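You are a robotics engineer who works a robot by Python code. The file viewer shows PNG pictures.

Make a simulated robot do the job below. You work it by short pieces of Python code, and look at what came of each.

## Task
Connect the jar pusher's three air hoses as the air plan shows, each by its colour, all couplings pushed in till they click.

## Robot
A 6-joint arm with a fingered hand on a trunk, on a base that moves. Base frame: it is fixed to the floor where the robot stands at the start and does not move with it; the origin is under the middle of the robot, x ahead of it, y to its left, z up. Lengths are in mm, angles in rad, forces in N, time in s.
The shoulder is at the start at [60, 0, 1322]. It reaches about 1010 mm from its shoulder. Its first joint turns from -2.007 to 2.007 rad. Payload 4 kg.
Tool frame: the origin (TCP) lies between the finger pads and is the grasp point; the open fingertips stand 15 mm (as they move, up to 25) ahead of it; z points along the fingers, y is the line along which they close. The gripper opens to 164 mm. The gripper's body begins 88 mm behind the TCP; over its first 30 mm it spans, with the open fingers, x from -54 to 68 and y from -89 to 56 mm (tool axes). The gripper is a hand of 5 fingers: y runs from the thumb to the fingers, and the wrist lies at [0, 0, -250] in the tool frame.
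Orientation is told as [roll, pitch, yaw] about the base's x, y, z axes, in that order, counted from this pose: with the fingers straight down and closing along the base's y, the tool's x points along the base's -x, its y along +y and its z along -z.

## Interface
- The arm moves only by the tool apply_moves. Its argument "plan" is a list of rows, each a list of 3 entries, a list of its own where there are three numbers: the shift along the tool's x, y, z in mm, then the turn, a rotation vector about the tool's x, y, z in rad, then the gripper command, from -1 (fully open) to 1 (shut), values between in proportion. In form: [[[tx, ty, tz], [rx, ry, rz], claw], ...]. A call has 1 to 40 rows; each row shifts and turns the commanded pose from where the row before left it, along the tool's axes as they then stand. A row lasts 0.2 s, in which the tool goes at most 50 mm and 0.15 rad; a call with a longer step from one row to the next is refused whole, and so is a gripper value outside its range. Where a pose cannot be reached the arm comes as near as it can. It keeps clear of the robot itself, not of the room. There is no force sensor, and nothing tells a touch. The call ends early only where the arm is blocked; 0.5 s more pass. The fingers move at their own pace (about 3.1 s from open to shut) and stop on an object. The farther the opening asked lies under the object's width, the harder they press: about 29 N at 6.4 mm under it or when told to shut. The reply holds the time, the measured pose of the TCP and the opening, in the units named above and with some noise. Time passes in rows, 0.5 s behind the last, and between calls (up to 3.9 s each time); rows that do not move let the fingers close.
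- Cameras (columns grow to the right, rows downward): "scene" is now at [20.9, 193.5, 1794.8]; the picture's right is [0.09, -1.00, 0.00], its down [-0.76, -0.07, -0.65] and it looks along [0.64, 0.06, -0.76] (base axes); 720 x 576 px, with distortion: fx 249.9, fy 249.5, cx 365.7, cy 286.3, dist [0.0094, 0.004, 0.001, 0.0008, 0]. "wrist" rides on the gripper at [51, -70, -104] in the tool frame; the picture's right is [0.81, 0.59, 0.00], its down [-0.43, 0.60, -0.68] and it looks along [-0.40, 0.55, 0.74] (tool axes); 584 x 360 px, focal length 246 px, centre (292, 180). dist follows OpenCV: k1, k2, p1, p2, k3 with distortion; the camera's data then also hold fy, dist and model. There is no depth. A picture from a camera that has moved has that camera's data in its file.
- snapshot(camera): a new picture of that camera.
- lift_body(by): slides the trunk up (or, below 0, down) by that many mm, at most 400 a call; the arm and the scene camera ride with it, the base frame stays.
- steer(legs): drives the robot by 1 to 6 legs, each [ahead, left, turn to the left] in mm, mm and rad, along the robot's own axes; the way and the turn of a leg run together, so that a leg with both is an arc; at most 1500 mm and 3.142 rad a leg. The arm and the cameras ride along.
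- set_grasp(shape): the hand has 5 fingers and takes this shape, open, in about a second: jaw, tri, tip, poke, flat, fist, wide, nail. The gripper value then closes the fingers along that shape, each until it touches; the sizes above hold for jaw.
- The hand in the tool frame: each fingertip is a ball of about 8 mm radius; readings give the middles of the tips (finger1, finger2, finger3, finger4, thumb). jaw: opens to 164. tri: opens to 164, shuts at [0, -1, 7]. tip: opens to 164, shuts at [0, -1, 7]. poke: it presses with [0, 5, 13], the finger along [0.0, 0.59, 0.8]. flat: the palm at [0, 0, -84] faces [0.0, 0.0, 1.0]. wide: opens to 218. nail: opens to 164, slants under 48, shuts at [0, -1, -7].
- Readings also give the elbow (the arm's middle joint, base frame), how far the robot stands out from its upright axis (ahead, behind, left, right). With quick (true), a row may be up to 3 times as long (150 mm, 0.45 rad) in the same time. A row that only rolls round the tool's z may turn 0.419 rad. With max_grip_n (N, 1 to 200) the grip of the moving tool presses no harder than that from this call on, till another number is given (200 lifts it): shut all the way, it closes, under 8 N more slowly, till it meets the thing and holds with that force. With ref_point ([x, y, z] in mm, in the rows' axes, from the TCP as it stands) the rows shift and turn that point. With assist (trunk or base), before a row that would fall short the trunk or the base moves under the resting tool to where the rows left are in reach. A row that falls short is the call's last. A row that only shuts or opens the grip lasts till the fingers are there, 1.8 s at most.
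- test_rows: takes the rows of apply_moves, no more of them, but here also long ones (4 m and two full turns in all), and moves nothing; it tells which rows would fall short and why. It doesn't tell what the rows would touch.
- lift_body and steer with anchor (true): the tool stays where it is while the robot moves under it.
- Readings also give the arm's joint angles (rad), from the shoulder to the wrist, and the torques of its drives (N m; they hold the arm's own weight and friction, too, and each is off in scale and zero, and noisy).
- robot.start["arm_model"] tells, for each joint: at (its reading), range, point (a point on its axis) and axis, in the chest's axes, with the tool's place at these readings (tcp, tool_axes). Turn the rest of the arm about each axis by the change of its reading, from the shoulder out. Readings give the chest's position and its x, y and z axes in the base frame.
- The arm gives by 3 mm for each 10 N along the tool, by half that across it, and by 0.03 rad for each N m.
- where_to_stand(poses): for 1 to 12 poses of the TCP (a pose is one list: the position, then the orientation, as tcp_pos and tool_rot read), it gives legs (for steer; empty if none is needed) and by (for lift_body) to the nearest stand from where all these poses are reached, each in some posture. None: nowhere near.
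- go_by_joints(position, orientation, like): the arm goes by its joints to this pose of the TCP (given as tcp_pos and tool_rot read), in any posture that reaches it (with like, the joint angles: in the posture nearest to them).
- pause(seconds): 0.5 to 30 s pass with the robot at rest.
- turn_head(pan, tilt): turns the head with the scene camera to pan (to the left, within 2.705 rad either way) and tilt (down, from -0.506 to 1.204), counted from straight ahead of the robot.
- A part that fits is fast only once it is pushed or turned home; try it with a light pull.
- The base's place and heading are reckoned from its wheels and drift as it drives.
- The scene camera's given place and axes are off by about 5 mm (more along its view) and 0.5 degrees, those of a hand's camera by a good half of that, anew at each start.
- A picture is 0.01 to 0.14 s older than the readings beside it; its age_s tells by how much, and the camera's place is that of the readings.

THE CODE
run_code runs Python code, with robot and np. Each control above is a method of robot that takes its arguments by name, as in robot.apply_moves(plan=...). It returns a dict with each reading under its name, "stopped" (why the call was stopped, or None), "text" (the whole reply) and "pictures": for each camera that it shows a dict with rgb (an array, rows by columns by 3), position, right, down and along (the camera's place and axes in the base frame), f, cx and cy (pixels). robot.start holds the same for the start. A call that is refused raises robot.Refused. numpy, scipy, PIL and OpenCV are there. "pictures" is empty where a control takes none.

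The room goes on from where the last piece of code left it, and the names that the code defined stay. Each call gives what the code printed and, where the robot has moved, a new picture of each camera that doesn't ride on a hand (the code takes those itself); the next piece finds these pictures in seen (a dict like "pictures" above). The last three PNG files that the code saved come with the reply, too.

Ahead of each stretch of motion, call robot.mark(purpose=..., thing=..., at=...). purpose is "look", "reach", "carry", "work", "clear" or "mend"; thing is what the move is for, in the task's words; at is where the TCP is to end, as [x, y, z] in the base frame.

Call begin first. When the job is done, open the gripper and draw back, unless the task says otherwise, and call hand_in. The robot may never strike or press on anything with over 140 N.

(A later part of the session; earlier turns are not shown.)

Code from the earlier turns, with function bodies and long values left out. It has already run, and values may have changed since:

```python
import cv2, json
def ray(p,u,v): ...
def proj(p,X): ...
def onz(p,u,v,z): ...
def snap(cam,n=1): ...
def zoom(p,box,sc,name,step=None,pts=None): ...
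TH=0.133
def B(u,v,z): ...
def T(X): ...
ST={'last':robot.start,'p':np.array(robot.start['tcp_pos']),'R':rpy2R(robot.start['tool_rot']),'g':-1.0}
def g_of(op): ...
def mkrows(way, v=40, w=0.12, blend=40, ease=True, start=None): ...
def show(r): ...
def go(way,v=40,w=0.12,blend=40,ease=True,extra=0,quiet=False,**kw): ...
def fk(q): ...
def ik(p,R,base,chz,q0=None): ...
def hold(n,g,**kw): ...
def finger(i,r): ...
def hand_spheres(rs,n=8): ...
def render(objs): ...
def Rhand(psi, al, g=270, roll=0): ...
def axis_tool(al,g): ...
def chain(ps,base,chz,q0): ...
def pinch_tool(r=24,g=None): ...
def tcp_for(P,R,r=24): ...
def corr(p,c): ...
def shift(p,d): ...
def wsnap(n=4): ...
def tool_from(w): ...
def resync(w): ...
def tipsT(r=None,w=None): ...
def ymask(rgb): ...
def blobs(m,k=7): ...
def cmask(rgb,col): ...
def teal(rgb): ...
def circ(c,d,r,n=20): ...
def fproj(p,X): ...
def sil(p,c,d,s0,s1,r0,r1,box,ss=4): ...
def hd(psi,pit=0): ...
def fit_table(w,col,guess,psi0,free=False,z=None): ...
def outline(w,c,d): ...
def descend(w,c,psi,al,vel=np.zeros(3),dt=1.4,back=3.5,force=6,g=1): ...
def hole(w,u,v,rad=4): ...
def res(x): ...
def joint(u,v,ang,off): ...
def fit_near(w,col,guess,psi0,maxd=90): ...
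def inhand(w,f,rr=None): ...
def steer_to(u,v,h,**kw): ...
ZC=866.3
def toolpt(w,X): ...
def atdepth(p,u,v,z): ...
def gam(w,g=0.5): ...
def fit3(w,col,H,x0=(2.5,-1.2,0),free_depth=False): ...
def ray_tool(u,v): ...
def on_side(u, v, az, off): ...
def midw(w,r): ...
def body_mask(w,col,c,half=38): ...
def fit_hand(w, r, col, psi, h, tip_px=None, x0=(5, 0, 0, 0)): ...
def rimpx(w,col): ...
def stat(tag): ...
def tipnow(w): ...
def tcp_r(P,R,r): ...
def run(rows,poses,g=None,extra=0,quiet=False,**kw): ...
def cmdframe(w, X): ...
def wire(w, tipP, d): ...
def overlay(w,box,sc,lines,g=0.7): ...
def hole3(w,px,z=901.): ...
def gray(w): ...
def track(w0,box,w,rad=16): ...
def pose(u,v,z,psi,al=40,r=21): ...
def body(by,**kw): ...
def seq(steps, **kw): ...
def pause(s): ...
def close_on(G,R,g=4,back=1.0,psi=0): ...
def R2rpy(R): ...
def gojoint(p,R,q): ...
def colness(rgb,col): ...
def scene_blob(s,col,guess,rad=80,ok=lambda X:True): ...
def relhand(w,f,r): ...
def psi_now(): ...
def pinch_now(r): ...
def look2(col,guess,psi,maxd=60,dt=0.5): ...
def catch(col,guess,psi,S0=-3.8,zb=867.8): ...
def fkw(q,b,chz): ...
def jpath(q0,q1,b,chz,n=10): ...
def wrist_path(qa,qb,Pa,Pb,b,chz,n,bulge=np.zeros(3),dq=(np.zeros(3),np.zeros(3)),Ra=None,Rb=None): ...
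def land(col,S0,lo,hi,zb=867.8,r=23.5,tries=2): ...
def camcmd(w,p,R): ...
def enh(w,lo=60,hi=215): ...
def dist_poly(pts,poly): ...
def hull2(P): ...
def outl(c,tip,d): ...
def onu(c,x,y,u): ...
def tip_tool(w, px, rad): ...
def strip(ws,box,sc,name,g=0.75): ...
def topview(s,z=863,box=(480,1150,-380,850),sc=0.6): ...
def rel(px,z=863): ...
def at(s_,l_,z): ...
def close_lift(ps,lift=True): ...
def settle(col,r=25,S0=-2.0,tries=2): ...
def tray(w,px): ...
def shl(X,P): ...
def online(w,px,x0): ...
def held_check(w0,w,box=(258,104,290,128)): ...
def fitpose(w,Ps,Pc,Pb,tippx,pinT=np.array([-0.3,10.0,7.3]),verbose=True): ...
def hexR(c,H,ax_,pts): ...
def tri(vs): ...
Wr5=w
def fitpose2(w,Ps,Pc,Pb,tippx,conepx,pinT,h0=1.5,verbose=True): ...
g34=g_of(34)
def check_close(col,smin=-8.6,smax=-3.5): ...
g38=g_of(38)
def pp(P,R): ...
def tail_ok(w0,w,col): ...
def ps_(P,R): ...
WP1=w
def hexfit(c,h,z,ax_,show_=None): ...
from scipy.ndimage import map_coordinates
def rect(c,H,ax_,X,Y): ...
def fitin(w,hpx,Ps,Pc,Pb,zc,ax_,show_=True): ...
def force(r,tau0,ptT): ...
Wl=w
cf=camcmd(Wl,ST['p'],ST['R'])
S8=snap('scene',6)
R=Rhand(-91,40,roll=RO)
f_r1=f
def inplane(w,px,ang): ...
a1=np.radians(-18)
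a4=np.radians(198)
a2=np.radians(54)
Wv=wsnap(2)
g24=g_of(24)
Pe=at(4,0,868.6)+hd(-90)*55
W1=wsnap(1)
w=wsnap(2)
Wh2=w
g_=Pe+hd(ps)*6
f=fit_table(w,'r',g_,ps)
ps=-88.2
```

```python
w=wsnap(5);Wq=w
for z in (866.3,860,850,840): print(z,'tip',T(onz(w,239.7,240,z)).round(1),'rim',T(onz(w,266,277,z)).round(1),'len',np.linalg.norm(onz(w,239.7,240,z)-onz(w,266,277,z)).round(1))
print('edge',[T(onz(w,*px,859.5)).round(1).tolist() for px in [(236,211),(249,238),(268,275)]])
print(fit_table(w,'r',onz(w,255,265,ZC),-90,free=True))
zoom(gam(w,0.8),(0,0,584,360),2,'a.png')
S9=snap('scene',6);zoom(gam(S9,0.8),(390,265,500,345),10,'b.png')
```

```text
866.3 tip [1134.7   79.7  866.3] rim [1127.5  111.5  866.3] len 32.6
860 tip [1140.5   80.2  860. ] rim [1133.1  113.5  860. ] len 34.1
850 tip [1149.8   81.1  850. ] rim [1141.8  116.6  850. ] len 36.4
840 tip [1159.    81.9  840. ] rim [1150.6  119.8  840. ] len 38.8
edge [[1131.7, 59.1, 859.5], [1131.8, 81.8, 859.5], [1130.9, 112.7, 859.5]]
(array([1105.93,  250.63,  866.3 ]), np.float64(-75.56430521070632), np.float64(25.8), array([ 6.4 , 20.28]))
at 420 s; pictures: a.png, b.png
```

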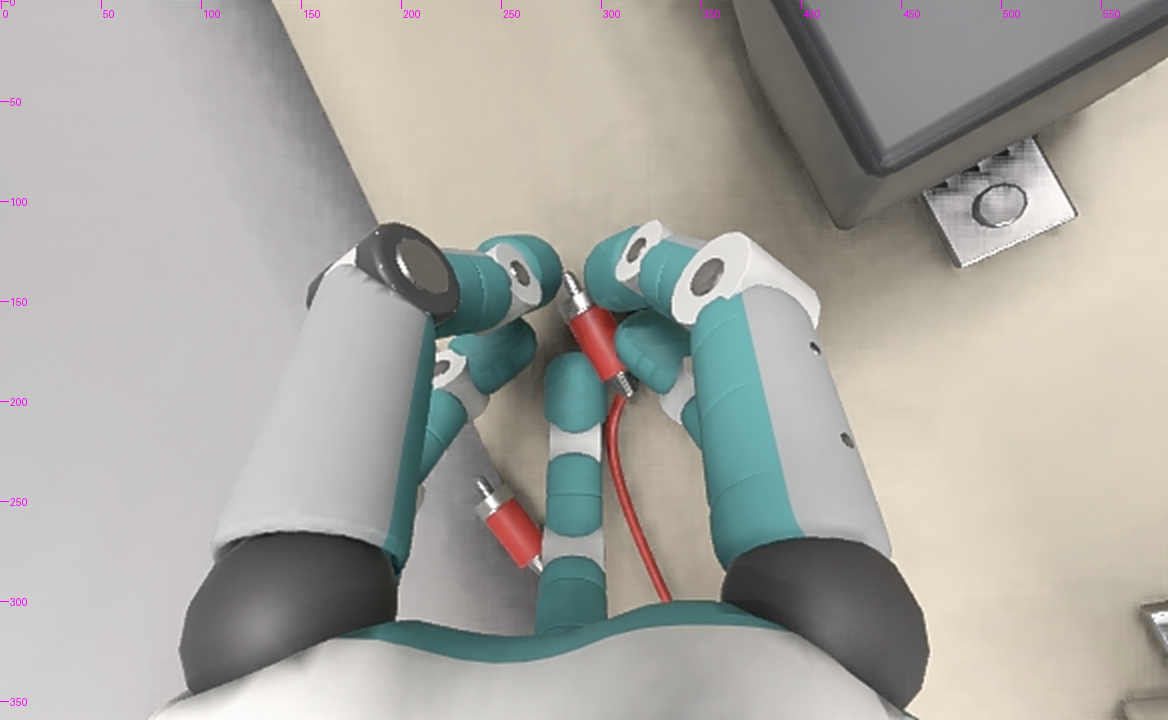

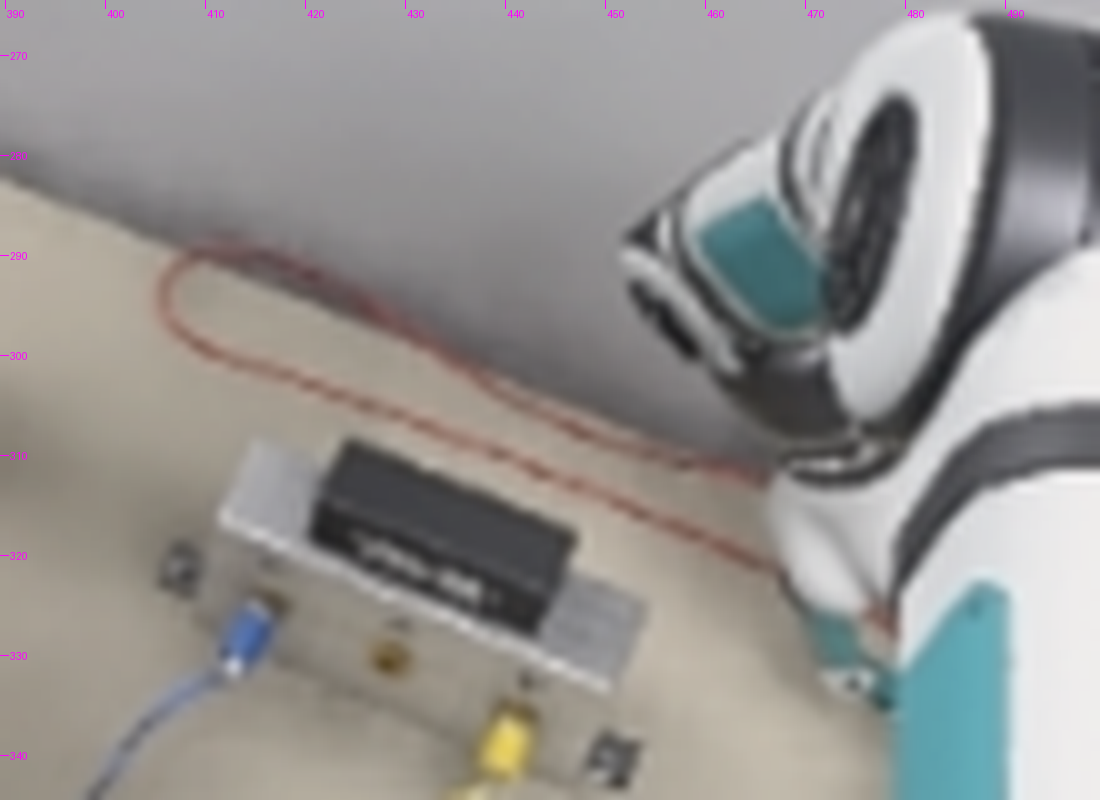

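```python
def ridge(p,pts,dirn,half=5):
    im=p['rgb'].astype(float);ch=im[...,0]-(im[...,1]+im[...,2])/2;out=[]
    for x,y in pts:
        t=np.arange(-half,half+.01,.25);v=map_coordinates(ch,[y+t*dirn[1],x+t*dirn[0]],order=1);v=np.clip(v-np.percentile(v,45),0,None)**2
        c=(v*t).sum()/v.sum();out.append((x+c*dirn[0],y+c*dirn[1]))
    return out
def edge(p,pts,dirn,half=4):
    im=p['rgb'].astype(float);ch=im[...,1]-im[...,2];out=[]
    for x,y in pts:
        t=np.arange(-half,half+.01,.25);v=np.mean([map_coordinates(ch,[y+t*dirn[1]+k*dirn[0],x+t*dirn[0]-k*dirn[1]],order=1) for k in (-1,0,1)],0);lo,hi=v[:4].mean(),v[-4:].mean()
        c=half-np.clip((v-lo)/(hi-lo),0,1).mean()*2*half;out.append((x+c*dirn[0],y+c*dirn[1]))
    return out
print('wrist cam',T(WP1['position']).round(),'scene cam',T(S8['position']).round())
print('W edge',[T(onz(WP1,*p,859.5)).round(1)[:2].tolist() for p in edge(WP1,[(85,109),(100,92),(115,75),(130,57),(158,25),(168,13)],(.75,.66))])
print('W hose',[T(onz(WP1,*p,861.5)).round(1)[:2].tolist() for p in ridge(WP1,[(143,55),(142,45),(144,36),(149,27),(156,17),(164,8),(170,2)],(.9,.44))])
for S_ in (S8,S9):
    print('S edge',[T(onz(S_,*p,859.5)).round(1)[:2].tolist() for p in edge(S_,[(388,281.3),(394,283.8),(399,286)],(-.38,.92),3)])
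print('S8 hose',[T(onz(S8,*p,861.5)).round(1)[:2].tolist() for p in ridge(S8,[(403,289),(406,288.5),(410,289.5),(414,290.8),(418,292.3),(424,295),(430,298.5),(436,302)],(-.38,.92),3)])
print('S9 hose',[T(onz(S9,*p,861.5)).round(1)[:2].tolist() for p in ridge(S9,[(409,290),(412,289.3),(416,289.8),(420,291.5),(426,295),(432,299),(440,304.5),(450,308.5),(458,311),(465,312.5)],(-.38,.92),3)])
zoom(enh(Wq,70,190),(190,190,300,310),8,'a.png')
zoom(gam(robot.start['pictures']['scene'],0.7),(0,0,720,576),1.8,'b.png')
```

```text
wrist cam [ 841.  289. 1036.] scene cam [ 337.  254. 1827.]
W edge [[1132.3, 610.4], [1132.0, 569.1], [1131.8, 531.4], [1131.5, 495.7], [1130.8, 437.9], [1131.0, 418.9]]
W hose [[1113.0, 472.2], [1124.9, 468.2], [1132.0, 460.6], [1135.9, 449.2], [1137.9, 434.8], [1138.2, 420.4], [1138.1, 410.6]]
S edge [[1139.7, 558.7], [1137.6, 524.3], [1138.3, 496.2]]
S edge [[1138.7, 558.4], [1138.9, 524.4], [1138.2, 496.1]]
S8 hose [[1118.4, 469.2], [1135.4, 458.0], [1141.3, 438.2], [1146.0, 417.8], [1144.3, 396.7], [1141.1, 364.7], [1135.4, 331.7], [1119.1, 299.3]]
S9 hose [[1128.4, 440.5], [1143.6, 429.4], [1151.7, 410.9], [1152.6, 389.6], [1146.8, 356.0], [1136.4, 322.1], [1125.5, 278.0], [1122.9, 229.7], [1127.5, 193.0], [1133.6, 162.4]]
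at 420 s; pictures: a.png, b.png
```

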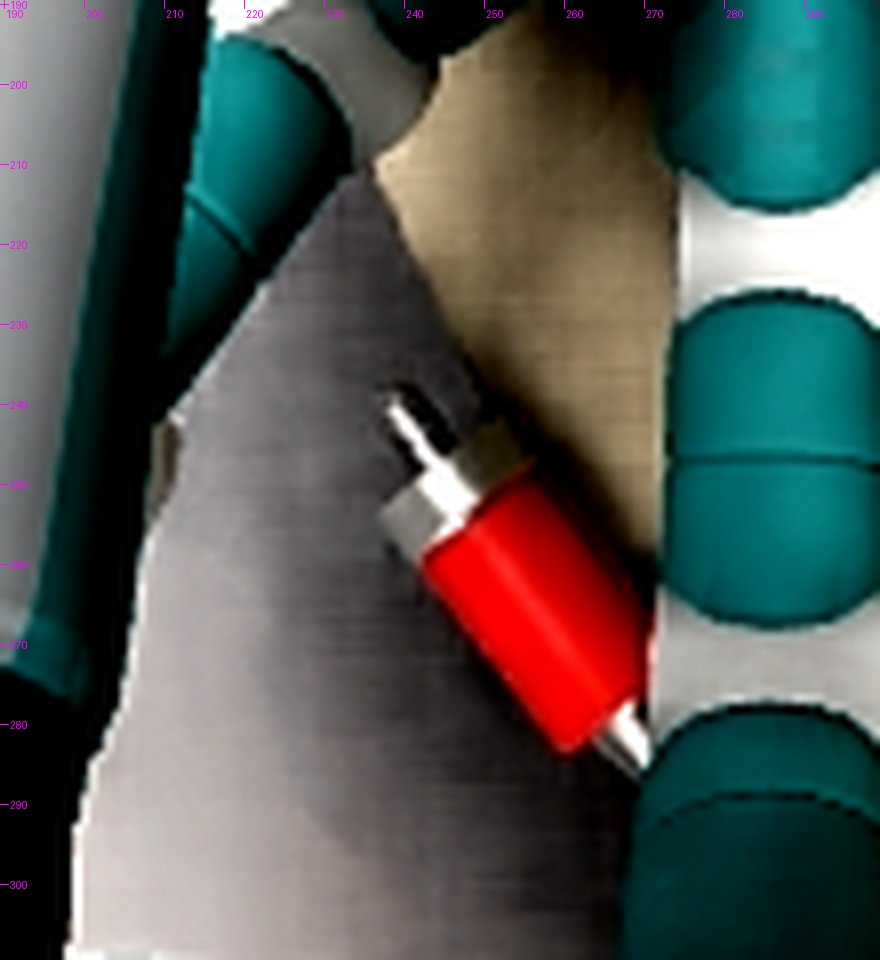

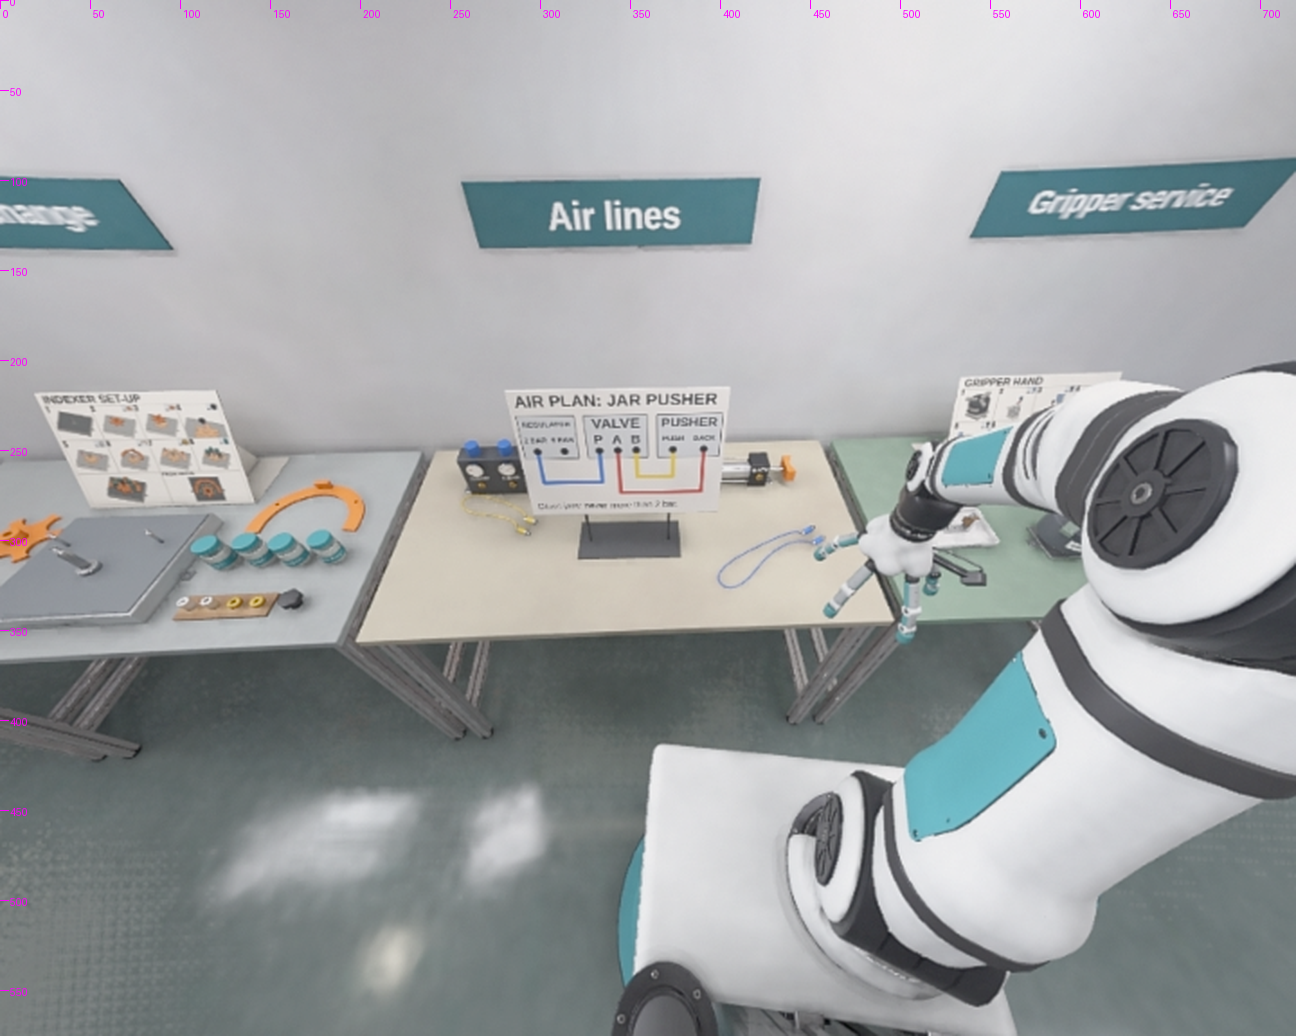

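```python
PINb=np.array([0.8,15.5,6.4])
def pb(u,v,z,psi,al,ro=0):
    R=Rhand(psi,al,roll=ro);return (B(u,v,z)-R@PINb,R,None)
print(T(ST['p']+ST['R']@PINb))
way1=[pb(1058,70,950,-90,41,3),pb(985,150,1080,-86,42,2),pb(880,190,1210,-82,43)]
way2=[pb(810,135,1330,-80,44)]
b0=ST['last']['robot x, y, heading']
for o in chain([(ST['p'],ST['R'])]+[(a,b_) for a,b_,_ in way1+way2],b0,1352.5,ST['last']['joint angles']): print(o)
rows,poses=mkrows(way1+way2,v=30,w=0.1,blend=50);print(len(rows));print(robot.test_rows(plan=rows)['text'][:600])
for ub,vb in [(140,60),(100,60)]:
    bn=[*B(ub,vb,0)[:2],TH+0.4];print('base',ub,vb)
    ws=[pb(810-390+ub,135,1330,-80,44),pb(650,190,1080,-50,46),pb(740,280,950,-10,50),pb(880,283,906,-2,52),pb(915,283,906,-2,52)]
    q0=ik(ws[0][0],ws[0][1],bn,1352.5,[0,0.3,0,1.9,-0.7,1.2,-1])[0]
    for o in chain([(a,b_) for a,b_,_ in ws],bn,1352.5,q0): print('  ',o)
```

```text
[1061.43   58.94  871.01]
([0.18, 1.18, 0.0, 1.3, -0.88, 1.01, -0.71], 'minlim', 0.41, 'jump', 0.02, 'err', 0, 'elbow', [778.0, 166.0, 1450.0], 'wrist', [1048.0, 227.0, 1153.0])
([0.01, 0.8, 0.0, 1.65, -0.81, 1.1, -0.7], 'minlim', 0.32, 'jump', 0.04, 'err', 0, 'elbow', [704.0, 199.0, 1570.0], 'wrist', [968.0, 309.0, 1281.0])
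([-0.16, 0.4, 0.0, 1.95, -0.71, 1.25, -0.76], 'minlim', 0.16, 'jump', 0.04, 'err', 0, 'elbow', [591.0, 183.0, 1663.0], 'wrist', [858.0, 352.0, 1408.0])
([-0.15, -0.02, 0.0, 2.15, -0.71, 1.41, -0.93], 'minlim', 0.01, 'jump', 0.04, 'err', 0, 'elbow', [472.0, 109.0, 1706.0], 'wrist', [782.0, 300.0, 1525.0])
21
every row is in reach
fingertips at the last pose, as now bent (base frame): [[771.0, 221.0, 1344.0], [772.0, 238.0, 1328.0], [796.0, 246.0, 1328.0], [808.0, 233.0, 1344.0], [793.0, 217.0, 1354.0]]
base 140 60
   ([-0.21, 0.58, 0.0, 2.16, -1.28, 0.85, -0.55], 'minlim', 0.06, 'jump', 0.08, 'err', 0, 'elbow', [380.0, 212.0, 1626.0], 'wrist', [539.0, 324.0, 1269.0])
   ([-0.17, 0.98, 0.0, 1.97, -2.27, 0.74, -0.19], 'minlim', 0.42, 'jump', 0.09, 'err', 0, 'elbow', [460.0, 252.0, 1516.0], 'wrist', [557.0, 313.0, 1127.0])
   ([0.0, 1.23, 0.0, 1.52, -2.48, 0.57, -0.3], 'minlim', 0.38, 'jump', 0.05, 'err', 0, 'elbow', [513.0, 217.0, 1435.0], 'wrist', [688.0, 291.0, 1076.0])
   ([0.02, 1.28, 0.0, 1.39, -2.43, 0.5, -0.39], 'minlim', 0.39, 'jump', 0.01, 'err', 0, 'elbow', [519.0, 210.0, 1418.0], 'wrist', [723.0, 291.0, 1076.0])
base 100 60
   ([-0.16, 0.63, 0.0, 2.05, -1.27, 0.84, -0.63], 'minlim', 0.06, 'jump', 0.07, 'err', 0, 'elbow', [358.0, 210.0, 1614.0], 'wrist', [539.0, 324.0, 1269.0])
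   ([-0.12, 1.01, 0.0, 1.86, -2.25, 0.68, -0.27], 'minlim', 0.52, 'jump', 0.1, 'err', 0, 'elbow', [432.0, 242.0, 1507.0], 'wrist', [557.0, 313.0, 1127.0])
   ([0.03, 1.28, 0.0, 1.37, -2.42, 0.49, -0.4], 'minlim', 0.45, 'jump', 0.05, 'err', 0, 'elbow', [480.0, 209.0, 1415.0], 'wrist', [688.0, 291.0, 1076.0])
   ([0.05, 1.35, 0.0, 1.22, -2.32, 0.42, -0.53], 'minlim', 0.45, 'jump', 0.01, 'err', 0, 'elbow', [485.0, 204.0, 1394.0], 'wrist', [723.0, 291.0, 1076.0])
at 420 s; pictures: scene
```

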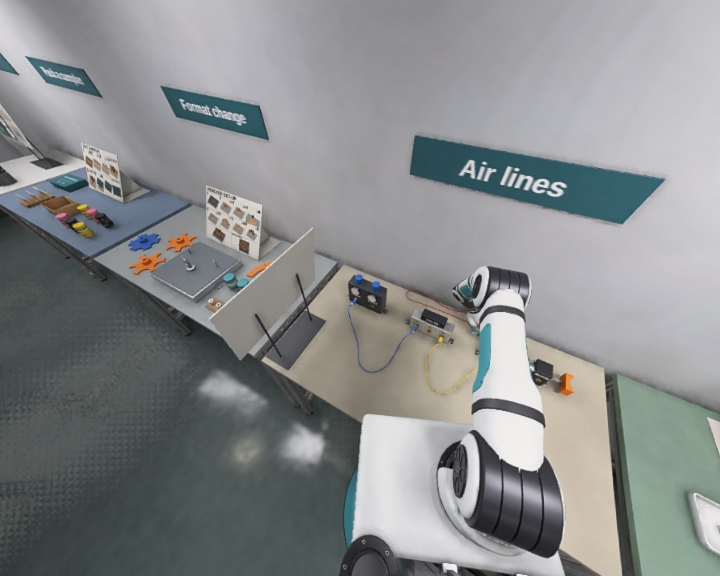

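```python
def redblob(w,box=(270,135,335,200)):
    m=cmask(w['rgb'],'r')[box[1]:box[3],box[0]:box[2]].astype(np.uint8);m=cv2.morphologyEx(m,cv2.MORPH_OPEN,np.ones((9,9),np.uint8));ys,xs=np.nonzero(m)
    return (len(xs),round(xs.mean()+box[0],1),round(ys.mean()+box[1],1)) if len(xs) else (0,0,0)
b_0=redblob(Wq);print(b_0);CL=[Wq]
robot.mark(purpose='carry',thing='first red hose coupling, drawing the hose out from behind the valve',at=way1[-1][0].tolist())
go([pb(1061,60,876,-91,40,3),pb(1060,65,910,-91,40.5,3)],v=10,blend=3,ease=False,max_grip_n=7,quiet=True)
w=wsnap(1);CL.append(w);b_1=redblob(w);print(b_1,np.round(ST['last']['fingertips'],1).tolist()[1:3])
if b_1[0]>0.6*b_0[0] and abs(b_1[1]-b_0[1])<7 and abs(b_1[2]-b_0[2])<7:
    go([pb(1055,75,960,-90,41,3),pb(985,160,1080,-84,42,2),pb(880,200,1200,-76,43)],v=28,w=0.1,blend=50,max_grip_n=7)
    w=wsnap(2);CL.append(w);print(redblob(w),np.round(ST['last']['fingertips'],1).tolist()[1:3])
strip(CL,(245,100,345,240),4,'a.png');zoom(gam(w,0.8),(0,0,584,360),2,'b.png')
S10=snap('scene',4);zoom(gam(S10,0.8),(370,220,540,380),6,'c.png')
```

```text
(391, np.float64(299.9), np.float64(172.5))
(446, np.float64(298.8), np.float64(170.8)) [[12.1, 16.7, 7.0], [-12.2, 15.4, 7.1]]
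t 425.4 stopped None | tcp(T) [ 882.52  194.79 1215.1 ] rpy [-0.756, -0.003, 0.389] open 24.0 | err [ 0.06  1.36 -0.15] [-0.004, -0.005, 0.012]
  q [-0.195, 0.384, 0.0, 2.005, -0.77, 1.187, -0.761] tau [-0.29, -17.11, 0.41, -8.35, -0.59, 0.81, -0.09] base [377.5, 120.1, 0.534] chest z 1354.1
(417, np.float64(297.5), np.float64(167.5)) [[12.4, 16.0, 7.3], [-12.2, 15.4, 7.1]]
at 427 s; pictures: scene, a.png, b.png, c.png
```

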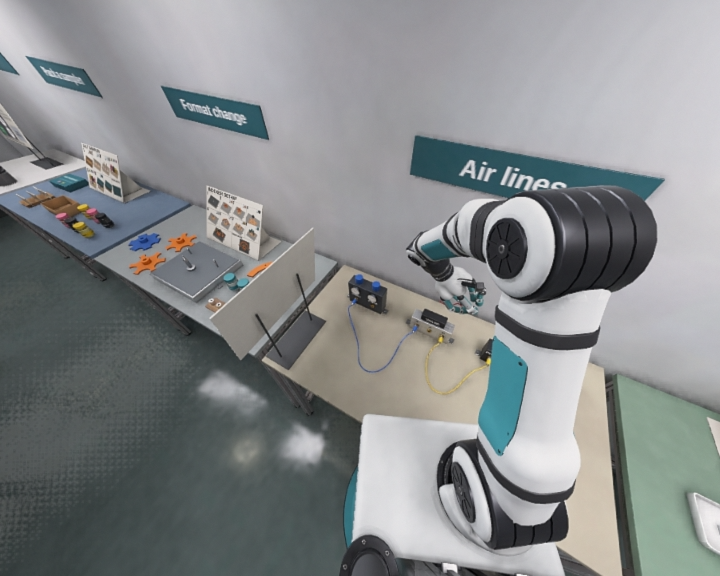

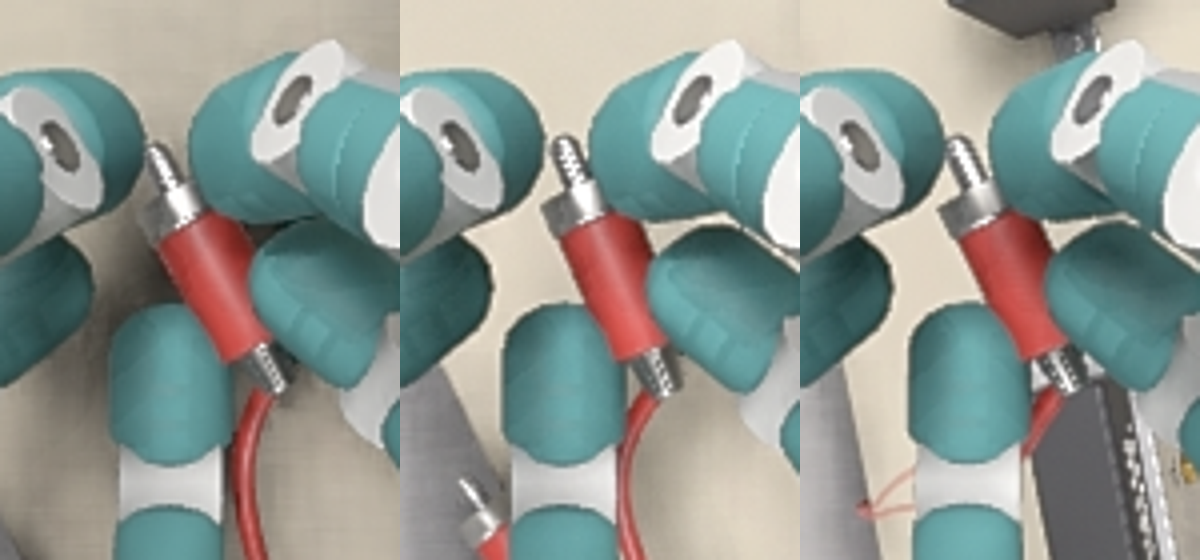

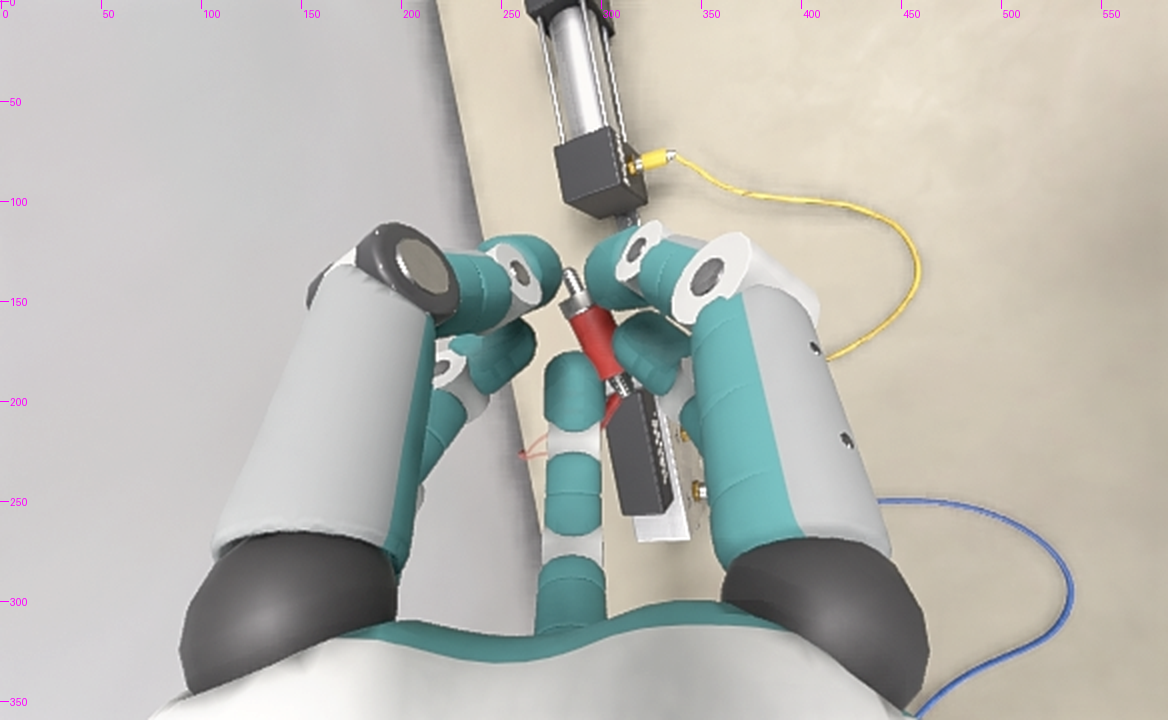

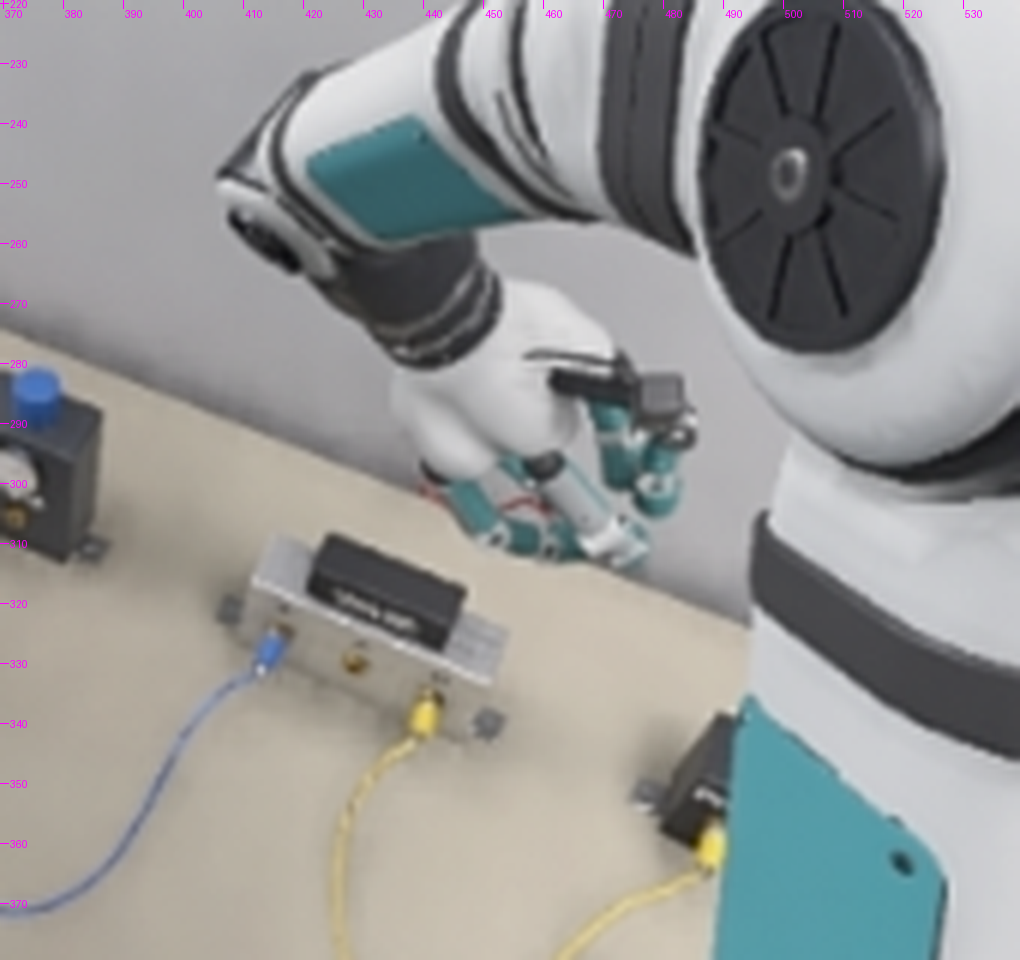

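```python
ptsS=[(467,321.5),(455,317),(440,310.7),(425,305.2),(412,300.5),(407.5,297.5),(405.7,294),(407,291.3),(410,289.6),(414,289.3),(420,291.5),(426,295),(432,299),(440,304.5),(450,308.5),(458,311),(465,312.5)]
Ph=[T(onz(S9,*p,861.5))[:2]+[-7,0] for p in ptsS]
Ph=np.array([[1066,75],[1075,80],[1083,92],[1088,110]]+[p.tolist() for p in Ph]+[[1126,119]]);print(Ph.round().tolist());LH=np.linalg.norm(np.diff(Ph,axis=0),axis=1).sum();print('length',LH)
wv=wsnap(4);Wtop=wv;print('edge contact',T(onz(wv,260,227,860)).round(),'hand',T(ST['p']+ST['R']@PINb).round())
for ub,vb in [(130,-130),(150,-110)]:
    bn=[*B(ub,vb,0)[:2],TH+0.4];print('base',ub,vb)
    ws=[pb(880-390+ub,200-69+vb,1200,-76,43),pb(540,60,1330,-66,44),pb(460,90,1300,-62,44),pb(620,190,1060,-40,46),pb(740,280,950,-10,50),pb(880,283,906,-2,48),pb(915,283,906,-2,48),pb(930,125,868,0,40),pb(1000,125,868,0,40)]
    q0=ik(ws[0][0],ws[0][1],bn,1352.5,ST['last']['joint angles'])[0]
    for o in chain([(a,b_) for a,b_,_ in ws],bn,1352.5,q0): print('  ',o)
```

```text
[[1066.0, 75.0], [1075.0, 80.0], [1083.0, 92.0], [1088.0, 110.0], [1083.0, 142.0], [1081.0, 196.0], [1083.0, 267.0], [1079.0, 339.0], [1076.0, 404.0], [1083.0, 430.0], [1099.0, 446.0], [1118.0, 447.0], [1135.0, 438.0], [1146.0, 421.0], [1147.0, 390.0], [1140.0, 356.0], [1131.0, 322.0], [1117.0, 278.0], [1117.0, 230.0], [1121.0, 193.0], [1128.0, 162.0], [1126.0, 119.0]]
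length 753.5285247007942
edge contact [1140.  290.  860.] hand [ 880.  200. 1200.]
base 130 -130
   ([-0.44, 0.08, 0.0, 2.04, -0.69, 1.44, -0.91], 'minlim', -0.03, 'jump', 0.03, 'err', 0, 'elbow', [228.0, -59.0, 1702.0], 'wrist', [473.0, 213.0, 1525.0])
   ([-0.65, 0.03, 0.0, 2.18, -0.63, 1.44, -0.76], 'minlim', -0.03, 'jump', 0.02, 'err', 0, 'elbow', [209.0, -64.0, 1704.0], 'wrist', [382.0, 238.0, 1495.0])
   ([-0.53, 0.77, 0.0, 1.85, -1.08, 0.95, -0.66], 'minlim', 0.04, 'jump', 0.07, 'err', 0, 'elbow', [347.0, 112.0, 1579.0], 'wrist', [487.0, 302.0, 1249.0])
   ([-0.45, 1.14, 0.0, 1.51, -1.65, 0.71, -0.66], 'minlim', 0.48, 'jump', 0.05, 'err', 0, 'elbow', [407.0, 145.0, 1465.0], 'wrist', [557.0, 313.0, 1127.0])
   ([-0.26, 1.42, 0.0, 1.0, -1.54, 0.49, -1.1], 'minlim', 0.72, 'jump', 0.07, 'err', 0, 'elbow', [465.0, 109.0, 1367.0], 'wrist', [700.0, 290.0, 1089.0])
   ([-0.23, 1.52, 0.0, 0.79, -1.36, 0.49, -1.33], 'minlim', 0.76, 'jump', 0.02, 'err', 0, 'elbow', [472.0, 100.0, 1333.0], 'wrist', [735.0, 290.0, 1089.0])
   ([0.02, 1.42, 0.0, 1.05, -1.53, 0.24, -1.32], 'minlim', 0.8, 'jump', 0.04, 'err', 0, 'elbow', [514.0, 22.0, 1366.0], 'wrist', [777.0, 126.0, 1074.0])
   ([0.06, 1.71, 0.0, 0.44, -0.61, 0.38, -2.3], 'minlim', 0.41, 'jump', 0.1, 'err', 0, 'elbow', [509.0, 7.0, 1265.0], 'wrist', [847.0, 126.0, 1074.0])
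base 150 -110
   ([-0.44, 0.0, 0.0, 2.13, -0.69, 1.43, -0.9], 'minlim', -0.02, 'jump', 0.04, 'err', 0, 'elbow', [230.0, -59.0, 1706.0], 'wrist', [473.0, 213.0, 1525.0])
   ([-0.67, -0.04, 0.0, 2.26, -0.62, 1.44, -0.74], 'minlim', -0.03, 'jump', 0.02, 'err', 0, 'elbow', [216.0, -66.0, 1707.0], 'wrist', [382.0, 238.0, 1495.0])
   ([-0.54, 0.73, 0.0, 1.94, -1.1, 0.93, -0.6], 'minlim', 0.04, 'jump', 0.07, 'err', 0, 'elbow', [359.0, 125.0, 1591.0], 'wrist', [487.0, 302.0, 1249.0])
   ([-0.45, 1.1, 0.0, 1.62, -1.72, 0.72, -0.56], 'minlim', 0.5, 'jump', 0.06, 'err', 0, 'elbow', [423.0, 162.0, 1479.0], 'wrist', [557.0, 313.0, 1127.0])
   ([-0.25, 1.35, 0.0, 1.16, -1.71, 0.5, -0.91], 'minlim', 0.71, 'jump', 0.05, 'err', 0, 'elbow', [485.0, 126.0, 1392.0], 'wrist', [700.0, 290.0, 1089.0])
   ([-0.22, 1.42, 0.0, 1.0, -1.57, 0.47, -1.1], 'minlim', 0.92, 'jump', 0.02, 'err', 0, 'elbow', [493.0, 118.0, 1367.0], 'wrist', [735.0, 290.0, 1089.0])
   ([0.04, 1.36, 0.0, 1.19, -1.88, 0.24, -0.97], 'minlim', 0.97, 'jump', 0.03, 'err', 0, 'elbow', [535.0, 36.0, 1388.0], 'wrist', [777.0, 126.0, 1074.0])
   ([0.08, 1.56, 0.0, 0.76, -0.93, 0.26, -1.98], 'minlim', 0.72, 'jump', 0.1, 'err', 0, 'elbow', [540.0, 24.0, 1320.0], 'wrist', [847.0, 126.0, 1074.0])
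at 431 s; pictures: none, as the robot has not moved
```

```python
pe=ST['p']+B(-300,-179,0)
robot.mark(purpose='carry',thing='red hose, drawing it out from behind the bench',at=pe.tolist())
r=steer_to(90,-110,0.4)
w=wsnap(2);CL=[Wtop,w];print(redblob(Wtop),redblob(w),np.round(r['fingertips'],1).tolist()[1:3],'hand',T(ST['p']+ST['R']@PINb).round())
S11=snap('scene',4)
zoom(gam(w,0.8),(0,0,584,360),2,'b.png');uv=proj(S11,B(950,120,900));zoom(gam(S11,0.8),(uv[0]-90,uv[1]-60,uv[0]+90,uv[1]+80),6,'c.png')
```

```text
t 434.3 stopped None | tcp(T) [ 587.63   14.6  1216.9 ] rpy [-0.756, -0.003, 0.389] open 24.0 | err [-2.28 -5.76  1.65] [-0.004, -0.005, 0.004]
  q [-0.194, 0.382, 0.0, 2.005, -0.77, 1.187, -0.761] tau [0.02, -16.88, 0.31, -8.5, -0.55, 0.87, -0.14] base [112.0, -94.0, 0.542] chest z 1353.3
  base(T) [  98.55 -108.02    0.  ] 0.40900000000000003
(416, np.float64(297.2), np.float64(167.2)) (390, np.float64(297.1), np.float64(166.8)) [[12.4, 16.0, 7.3], [-11.6, 15.7, 6.3]] hand [ 587.   27. 1200.]
at 435 s; pictures: scene, b.png, c.png
```

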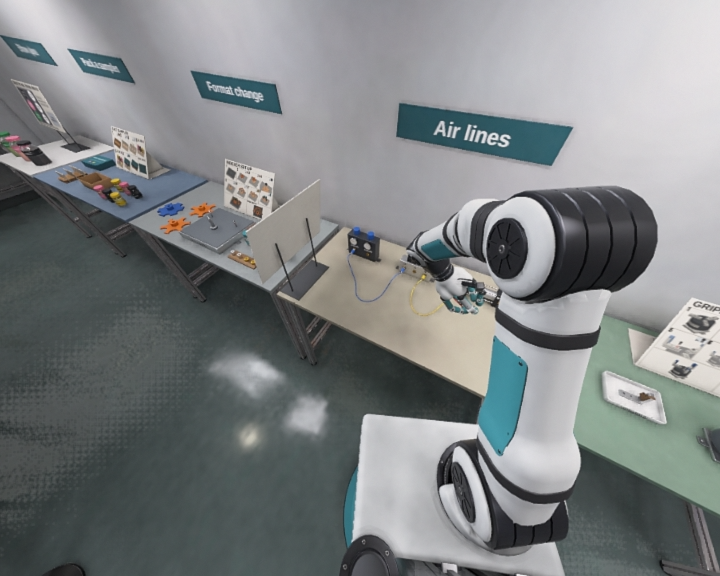

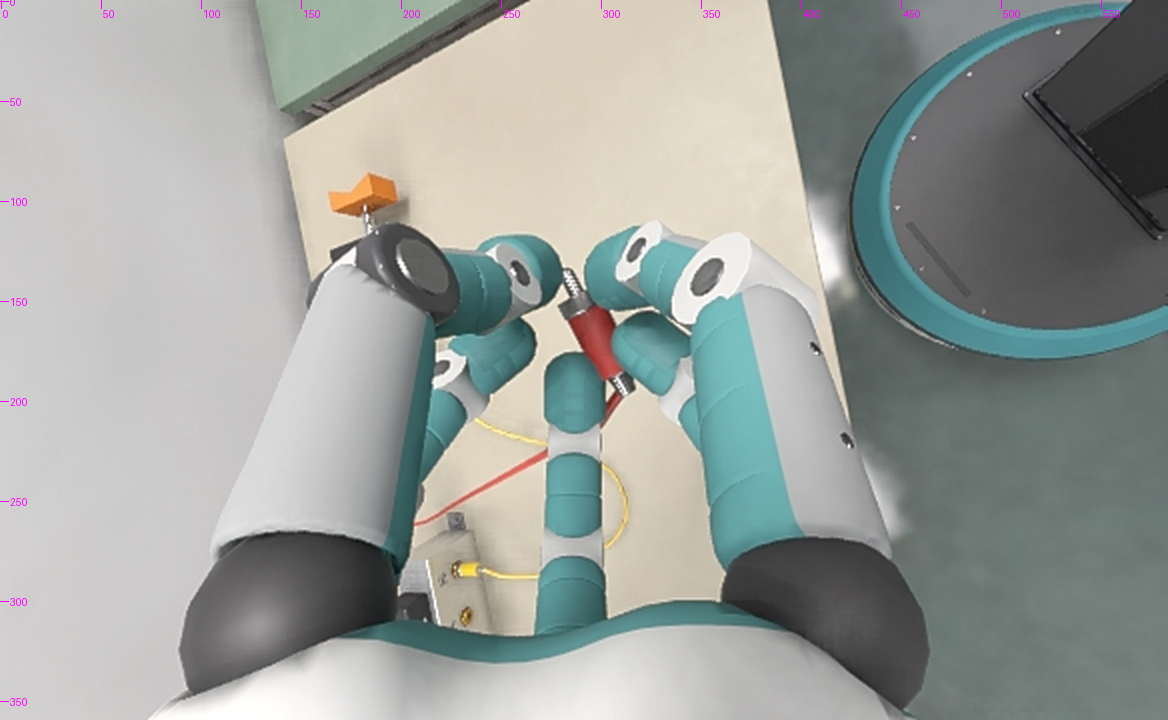

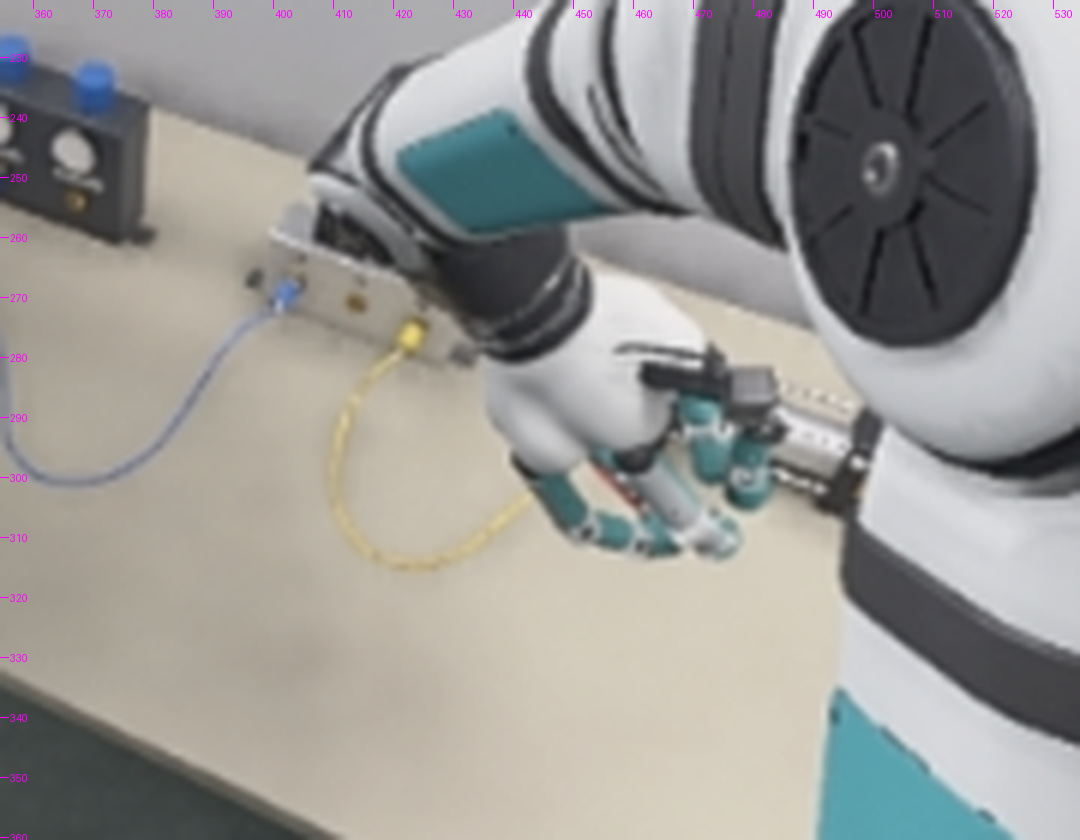

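```python
print([T(onz(w,*p,862)).round().tolist() for p in [(208,261.3),(215,259)]])
P0=ST['p']+ST['R']@PINb;P1=B(492,8,1252);n=9
robot.mark(purpose='work',thing='red hose, easing its far coupling up over the rear edge',at=(P1-Rhand(-68,44)@PINb).tolist())
prev=None;CL=[];b_0=redblob(w)
for i in range(1,n+1):
    a=i/n;R=Rhand(-75.5+7.5*a,43+a);r=seq([(P0+(P1-P0)*a-R@PINb,R,g24)],max_grip_n=7,quiet=True)
    ww=wsnap(1);CL.append(ww);b_1=redblob(ww)
    F=force(r,prev,PINb)[0] if prev is not None else np.zeros(3);prev=np.array(r['joint torques'])
    print(i,r['time_s'],F,r['joint torques'][4:6],b_1)
    if (i>2 and F@np.array([-0.83,-0.2,0.5])>2.6) or abs(b_1[1]-b_0[1])>3 or abs(b_1[2]-b_0[2])>3: print('stop');break
w=wsnap(2);zoom(gam(w,0.8),(130,100,390,330),4.5,'b.png')
```

```text
[[1026.0, 179.0, 862.0], [1001.0, 175.0, 862.0]]
1 436.0 [0. 0. 0.] [-0.47, 0.92] (385, np.float64(297.2), np.float64(166.6))
2 436.9 [ 0.2 -0.3 -0.4] [-0.5, 0.96] (382, np.float64(296.4), np.float64(166.9))
3 437.7 [ 0.3 -0.5 -0.9] [-0.49, 0.93] (365, np.float64(297.4), np.float64(166.4))
4 438.6 [ 0.4 -0.3 -0.7] [-0.53, 0.92] (353, np.float64(297.9), np.float64(165.8))
5 439.5 [ 0.2 -0.5 -0.8] [-0.51, 0.95] (342, np.float64(297.7), np.float64(166.0))
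6 440.4 [-0.3  0.3  0.4] [-0.5, 1.01] (318, np.float64(297.4), np.float64(167.5))
7 441.4 [ 1.4 -0.9 -2.6] [-0.61, 0.71] (0, 0, 0)
stop
at 442 s; pictures: scene, b.png
```

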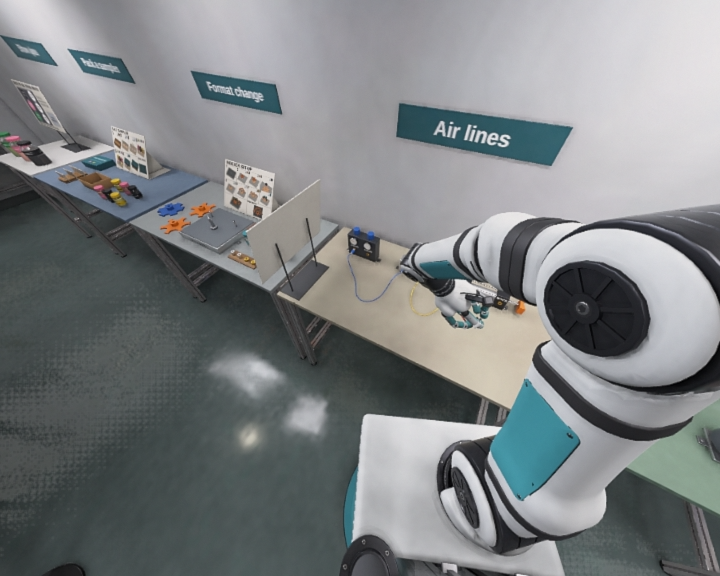

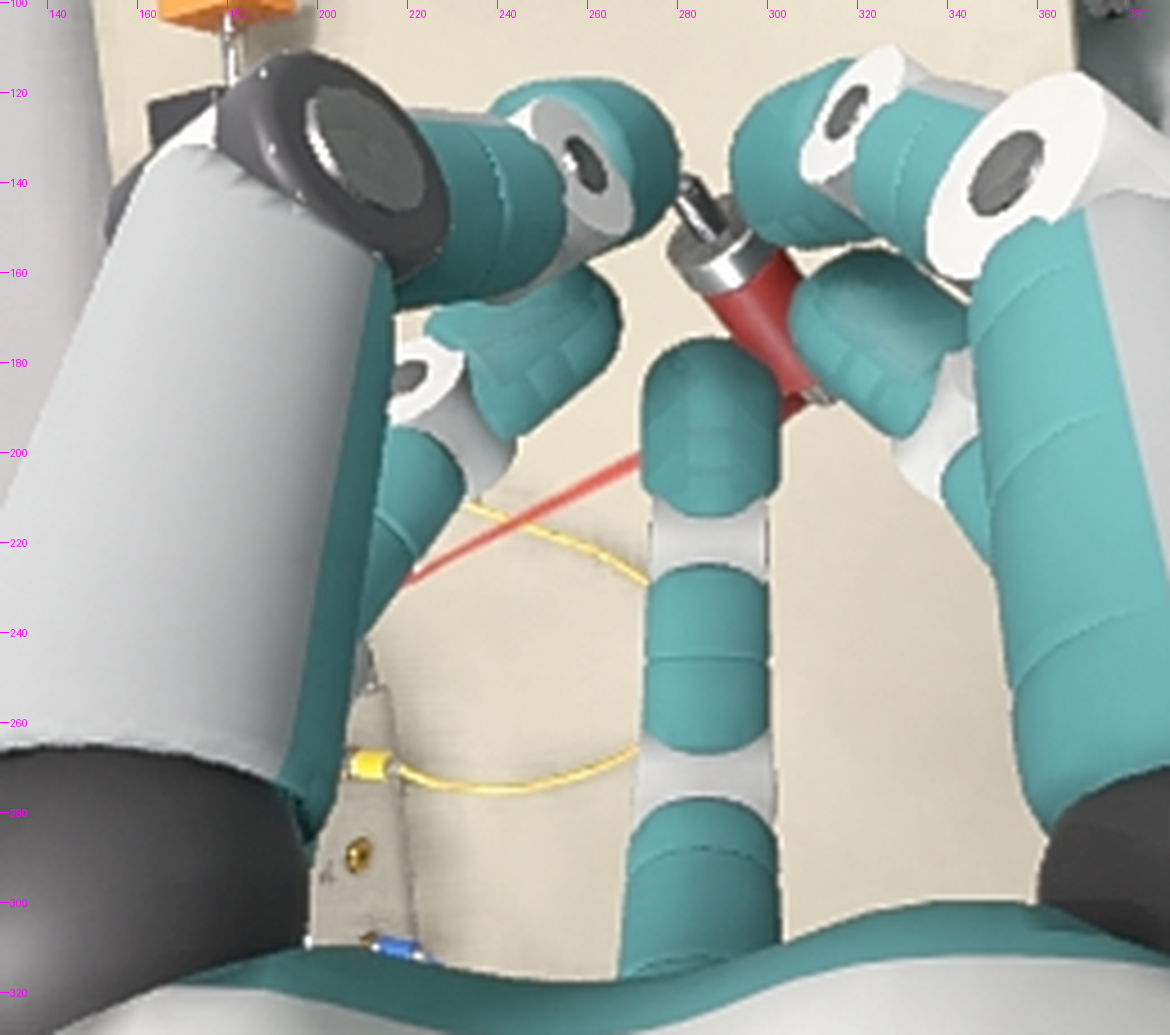

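```python
b0=ST['last']['robot x, y, heading'];cz=ST['last']['chest position'][2];print(T(ST['p']+ST['R']@PINb),np.round(ST['last']['fingertips'],1).tolist(),ST['last']['trunk travel left (down, up)'])
for psi,al in [(-60,60),(-45,65),(-45,75),(-30,70),(-30,80),(-15,75)]:
    ws=[(ST['p'],ST['R'],None),pb(740,70,1450,psi,al),pb(730,70,1550,psi,al+5)]
    print(psi,al,[o[:7] for o in chain([(a,b_) for a,b_,_ in ws],b0,cz,ST['last']['joint angles'])])
S12=snap('scene',5);uv=proj(S12,B(1131,150,860));print(uv);zoom(gam(S12,0.8),(uv[0]-60,uv[1]-40,uv[0]+60,uv[1]+70),8,'c.png',pts=uv)
strip(CL[-4:]+[w],(265,125,330,215),4,'a.png')
```

```text
[ 513.2    12.2  1240.44] [[19.0, -6.3, 7.0], [12.7, 16.0, 7.4], [-11.4, 15.4, 7.4], [-18.6, -6.2, 7.4], [-1.3, -20.4, 6.6]] [-882.0, 108.0]
-60 60 [([-0.21, 0.45, 0.0, 1.38, -1.04, 1.52, -1.3], 'minlim', -0.11, 'jump', 0.1, 'err', 0), ([-0.24, 0.41, 0.0, 1.23, -1.13, 1.65, -1.45], 'minlim', -0.24, 'jump', 0.02, 'err', 0)]
-45 65 [([-0.23, 0.3, 0.0, 1.64, -1.2, 1.29, -1.29], 'minlim', 0.09, 'jump', 0.07, 'err', 0), ([-0.26, 0.23, 0.0, 1.53, -1.25, 1.4, -1.43], 'minlim', 0.02, 'jump', 0.01, 'err', 0)]
-45 75 [([-0.26, 0.33, 0.0, 1.71, -1.38, 1.35, -1.15], 'minlim', 0.04, 'jump', 0.07, 'err', 0), ([-0.28, 0.24, 0.0, 1.62, -1.43, 1.43, -1.3], 'minlim', -0.02, 'jump', 0.01, 'err', 0)]
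-30 70 [([-0.21, 0.15, 0.0, 1.88, -1.42, 1.05, -1.23], 'minlim', 0.17, 'jump', 0.06, 'err', 0), ([-0.24, 0.06, 0.0, 1.79, -1.41, 1.12, -1.38], 'minlim', 0.29, 'jump', 0.01, 'err', 0)]
-30 80 [([-0.24, 0.19, 0.0, 1.95, -1.64, 1.14, -1.02], 'minlim', 0.14, 'jump', 0.09, 'err', 0), ([-0.26, 0.08, 0.0, 1.88, -1.63, 1.19, -1.19], 'minlim', 0.23, 'jump', 0.02, 'err', 0)]
-15 75 [([-0.15, 0.03, 0.0, 2.09, -1.74, 0.8, -1.06], 'minlim', 0.2, 'jump', 0.11, 'err', 0), ([-0.17, -0.09, 0.0, 2.0, -1.65, 0.83, -1.26], 'minlim', 0.23, 'jump', 0.02, 'err', 0)]
[447.82 262.31]
at 442 s; pictures: c.png, a.png
```

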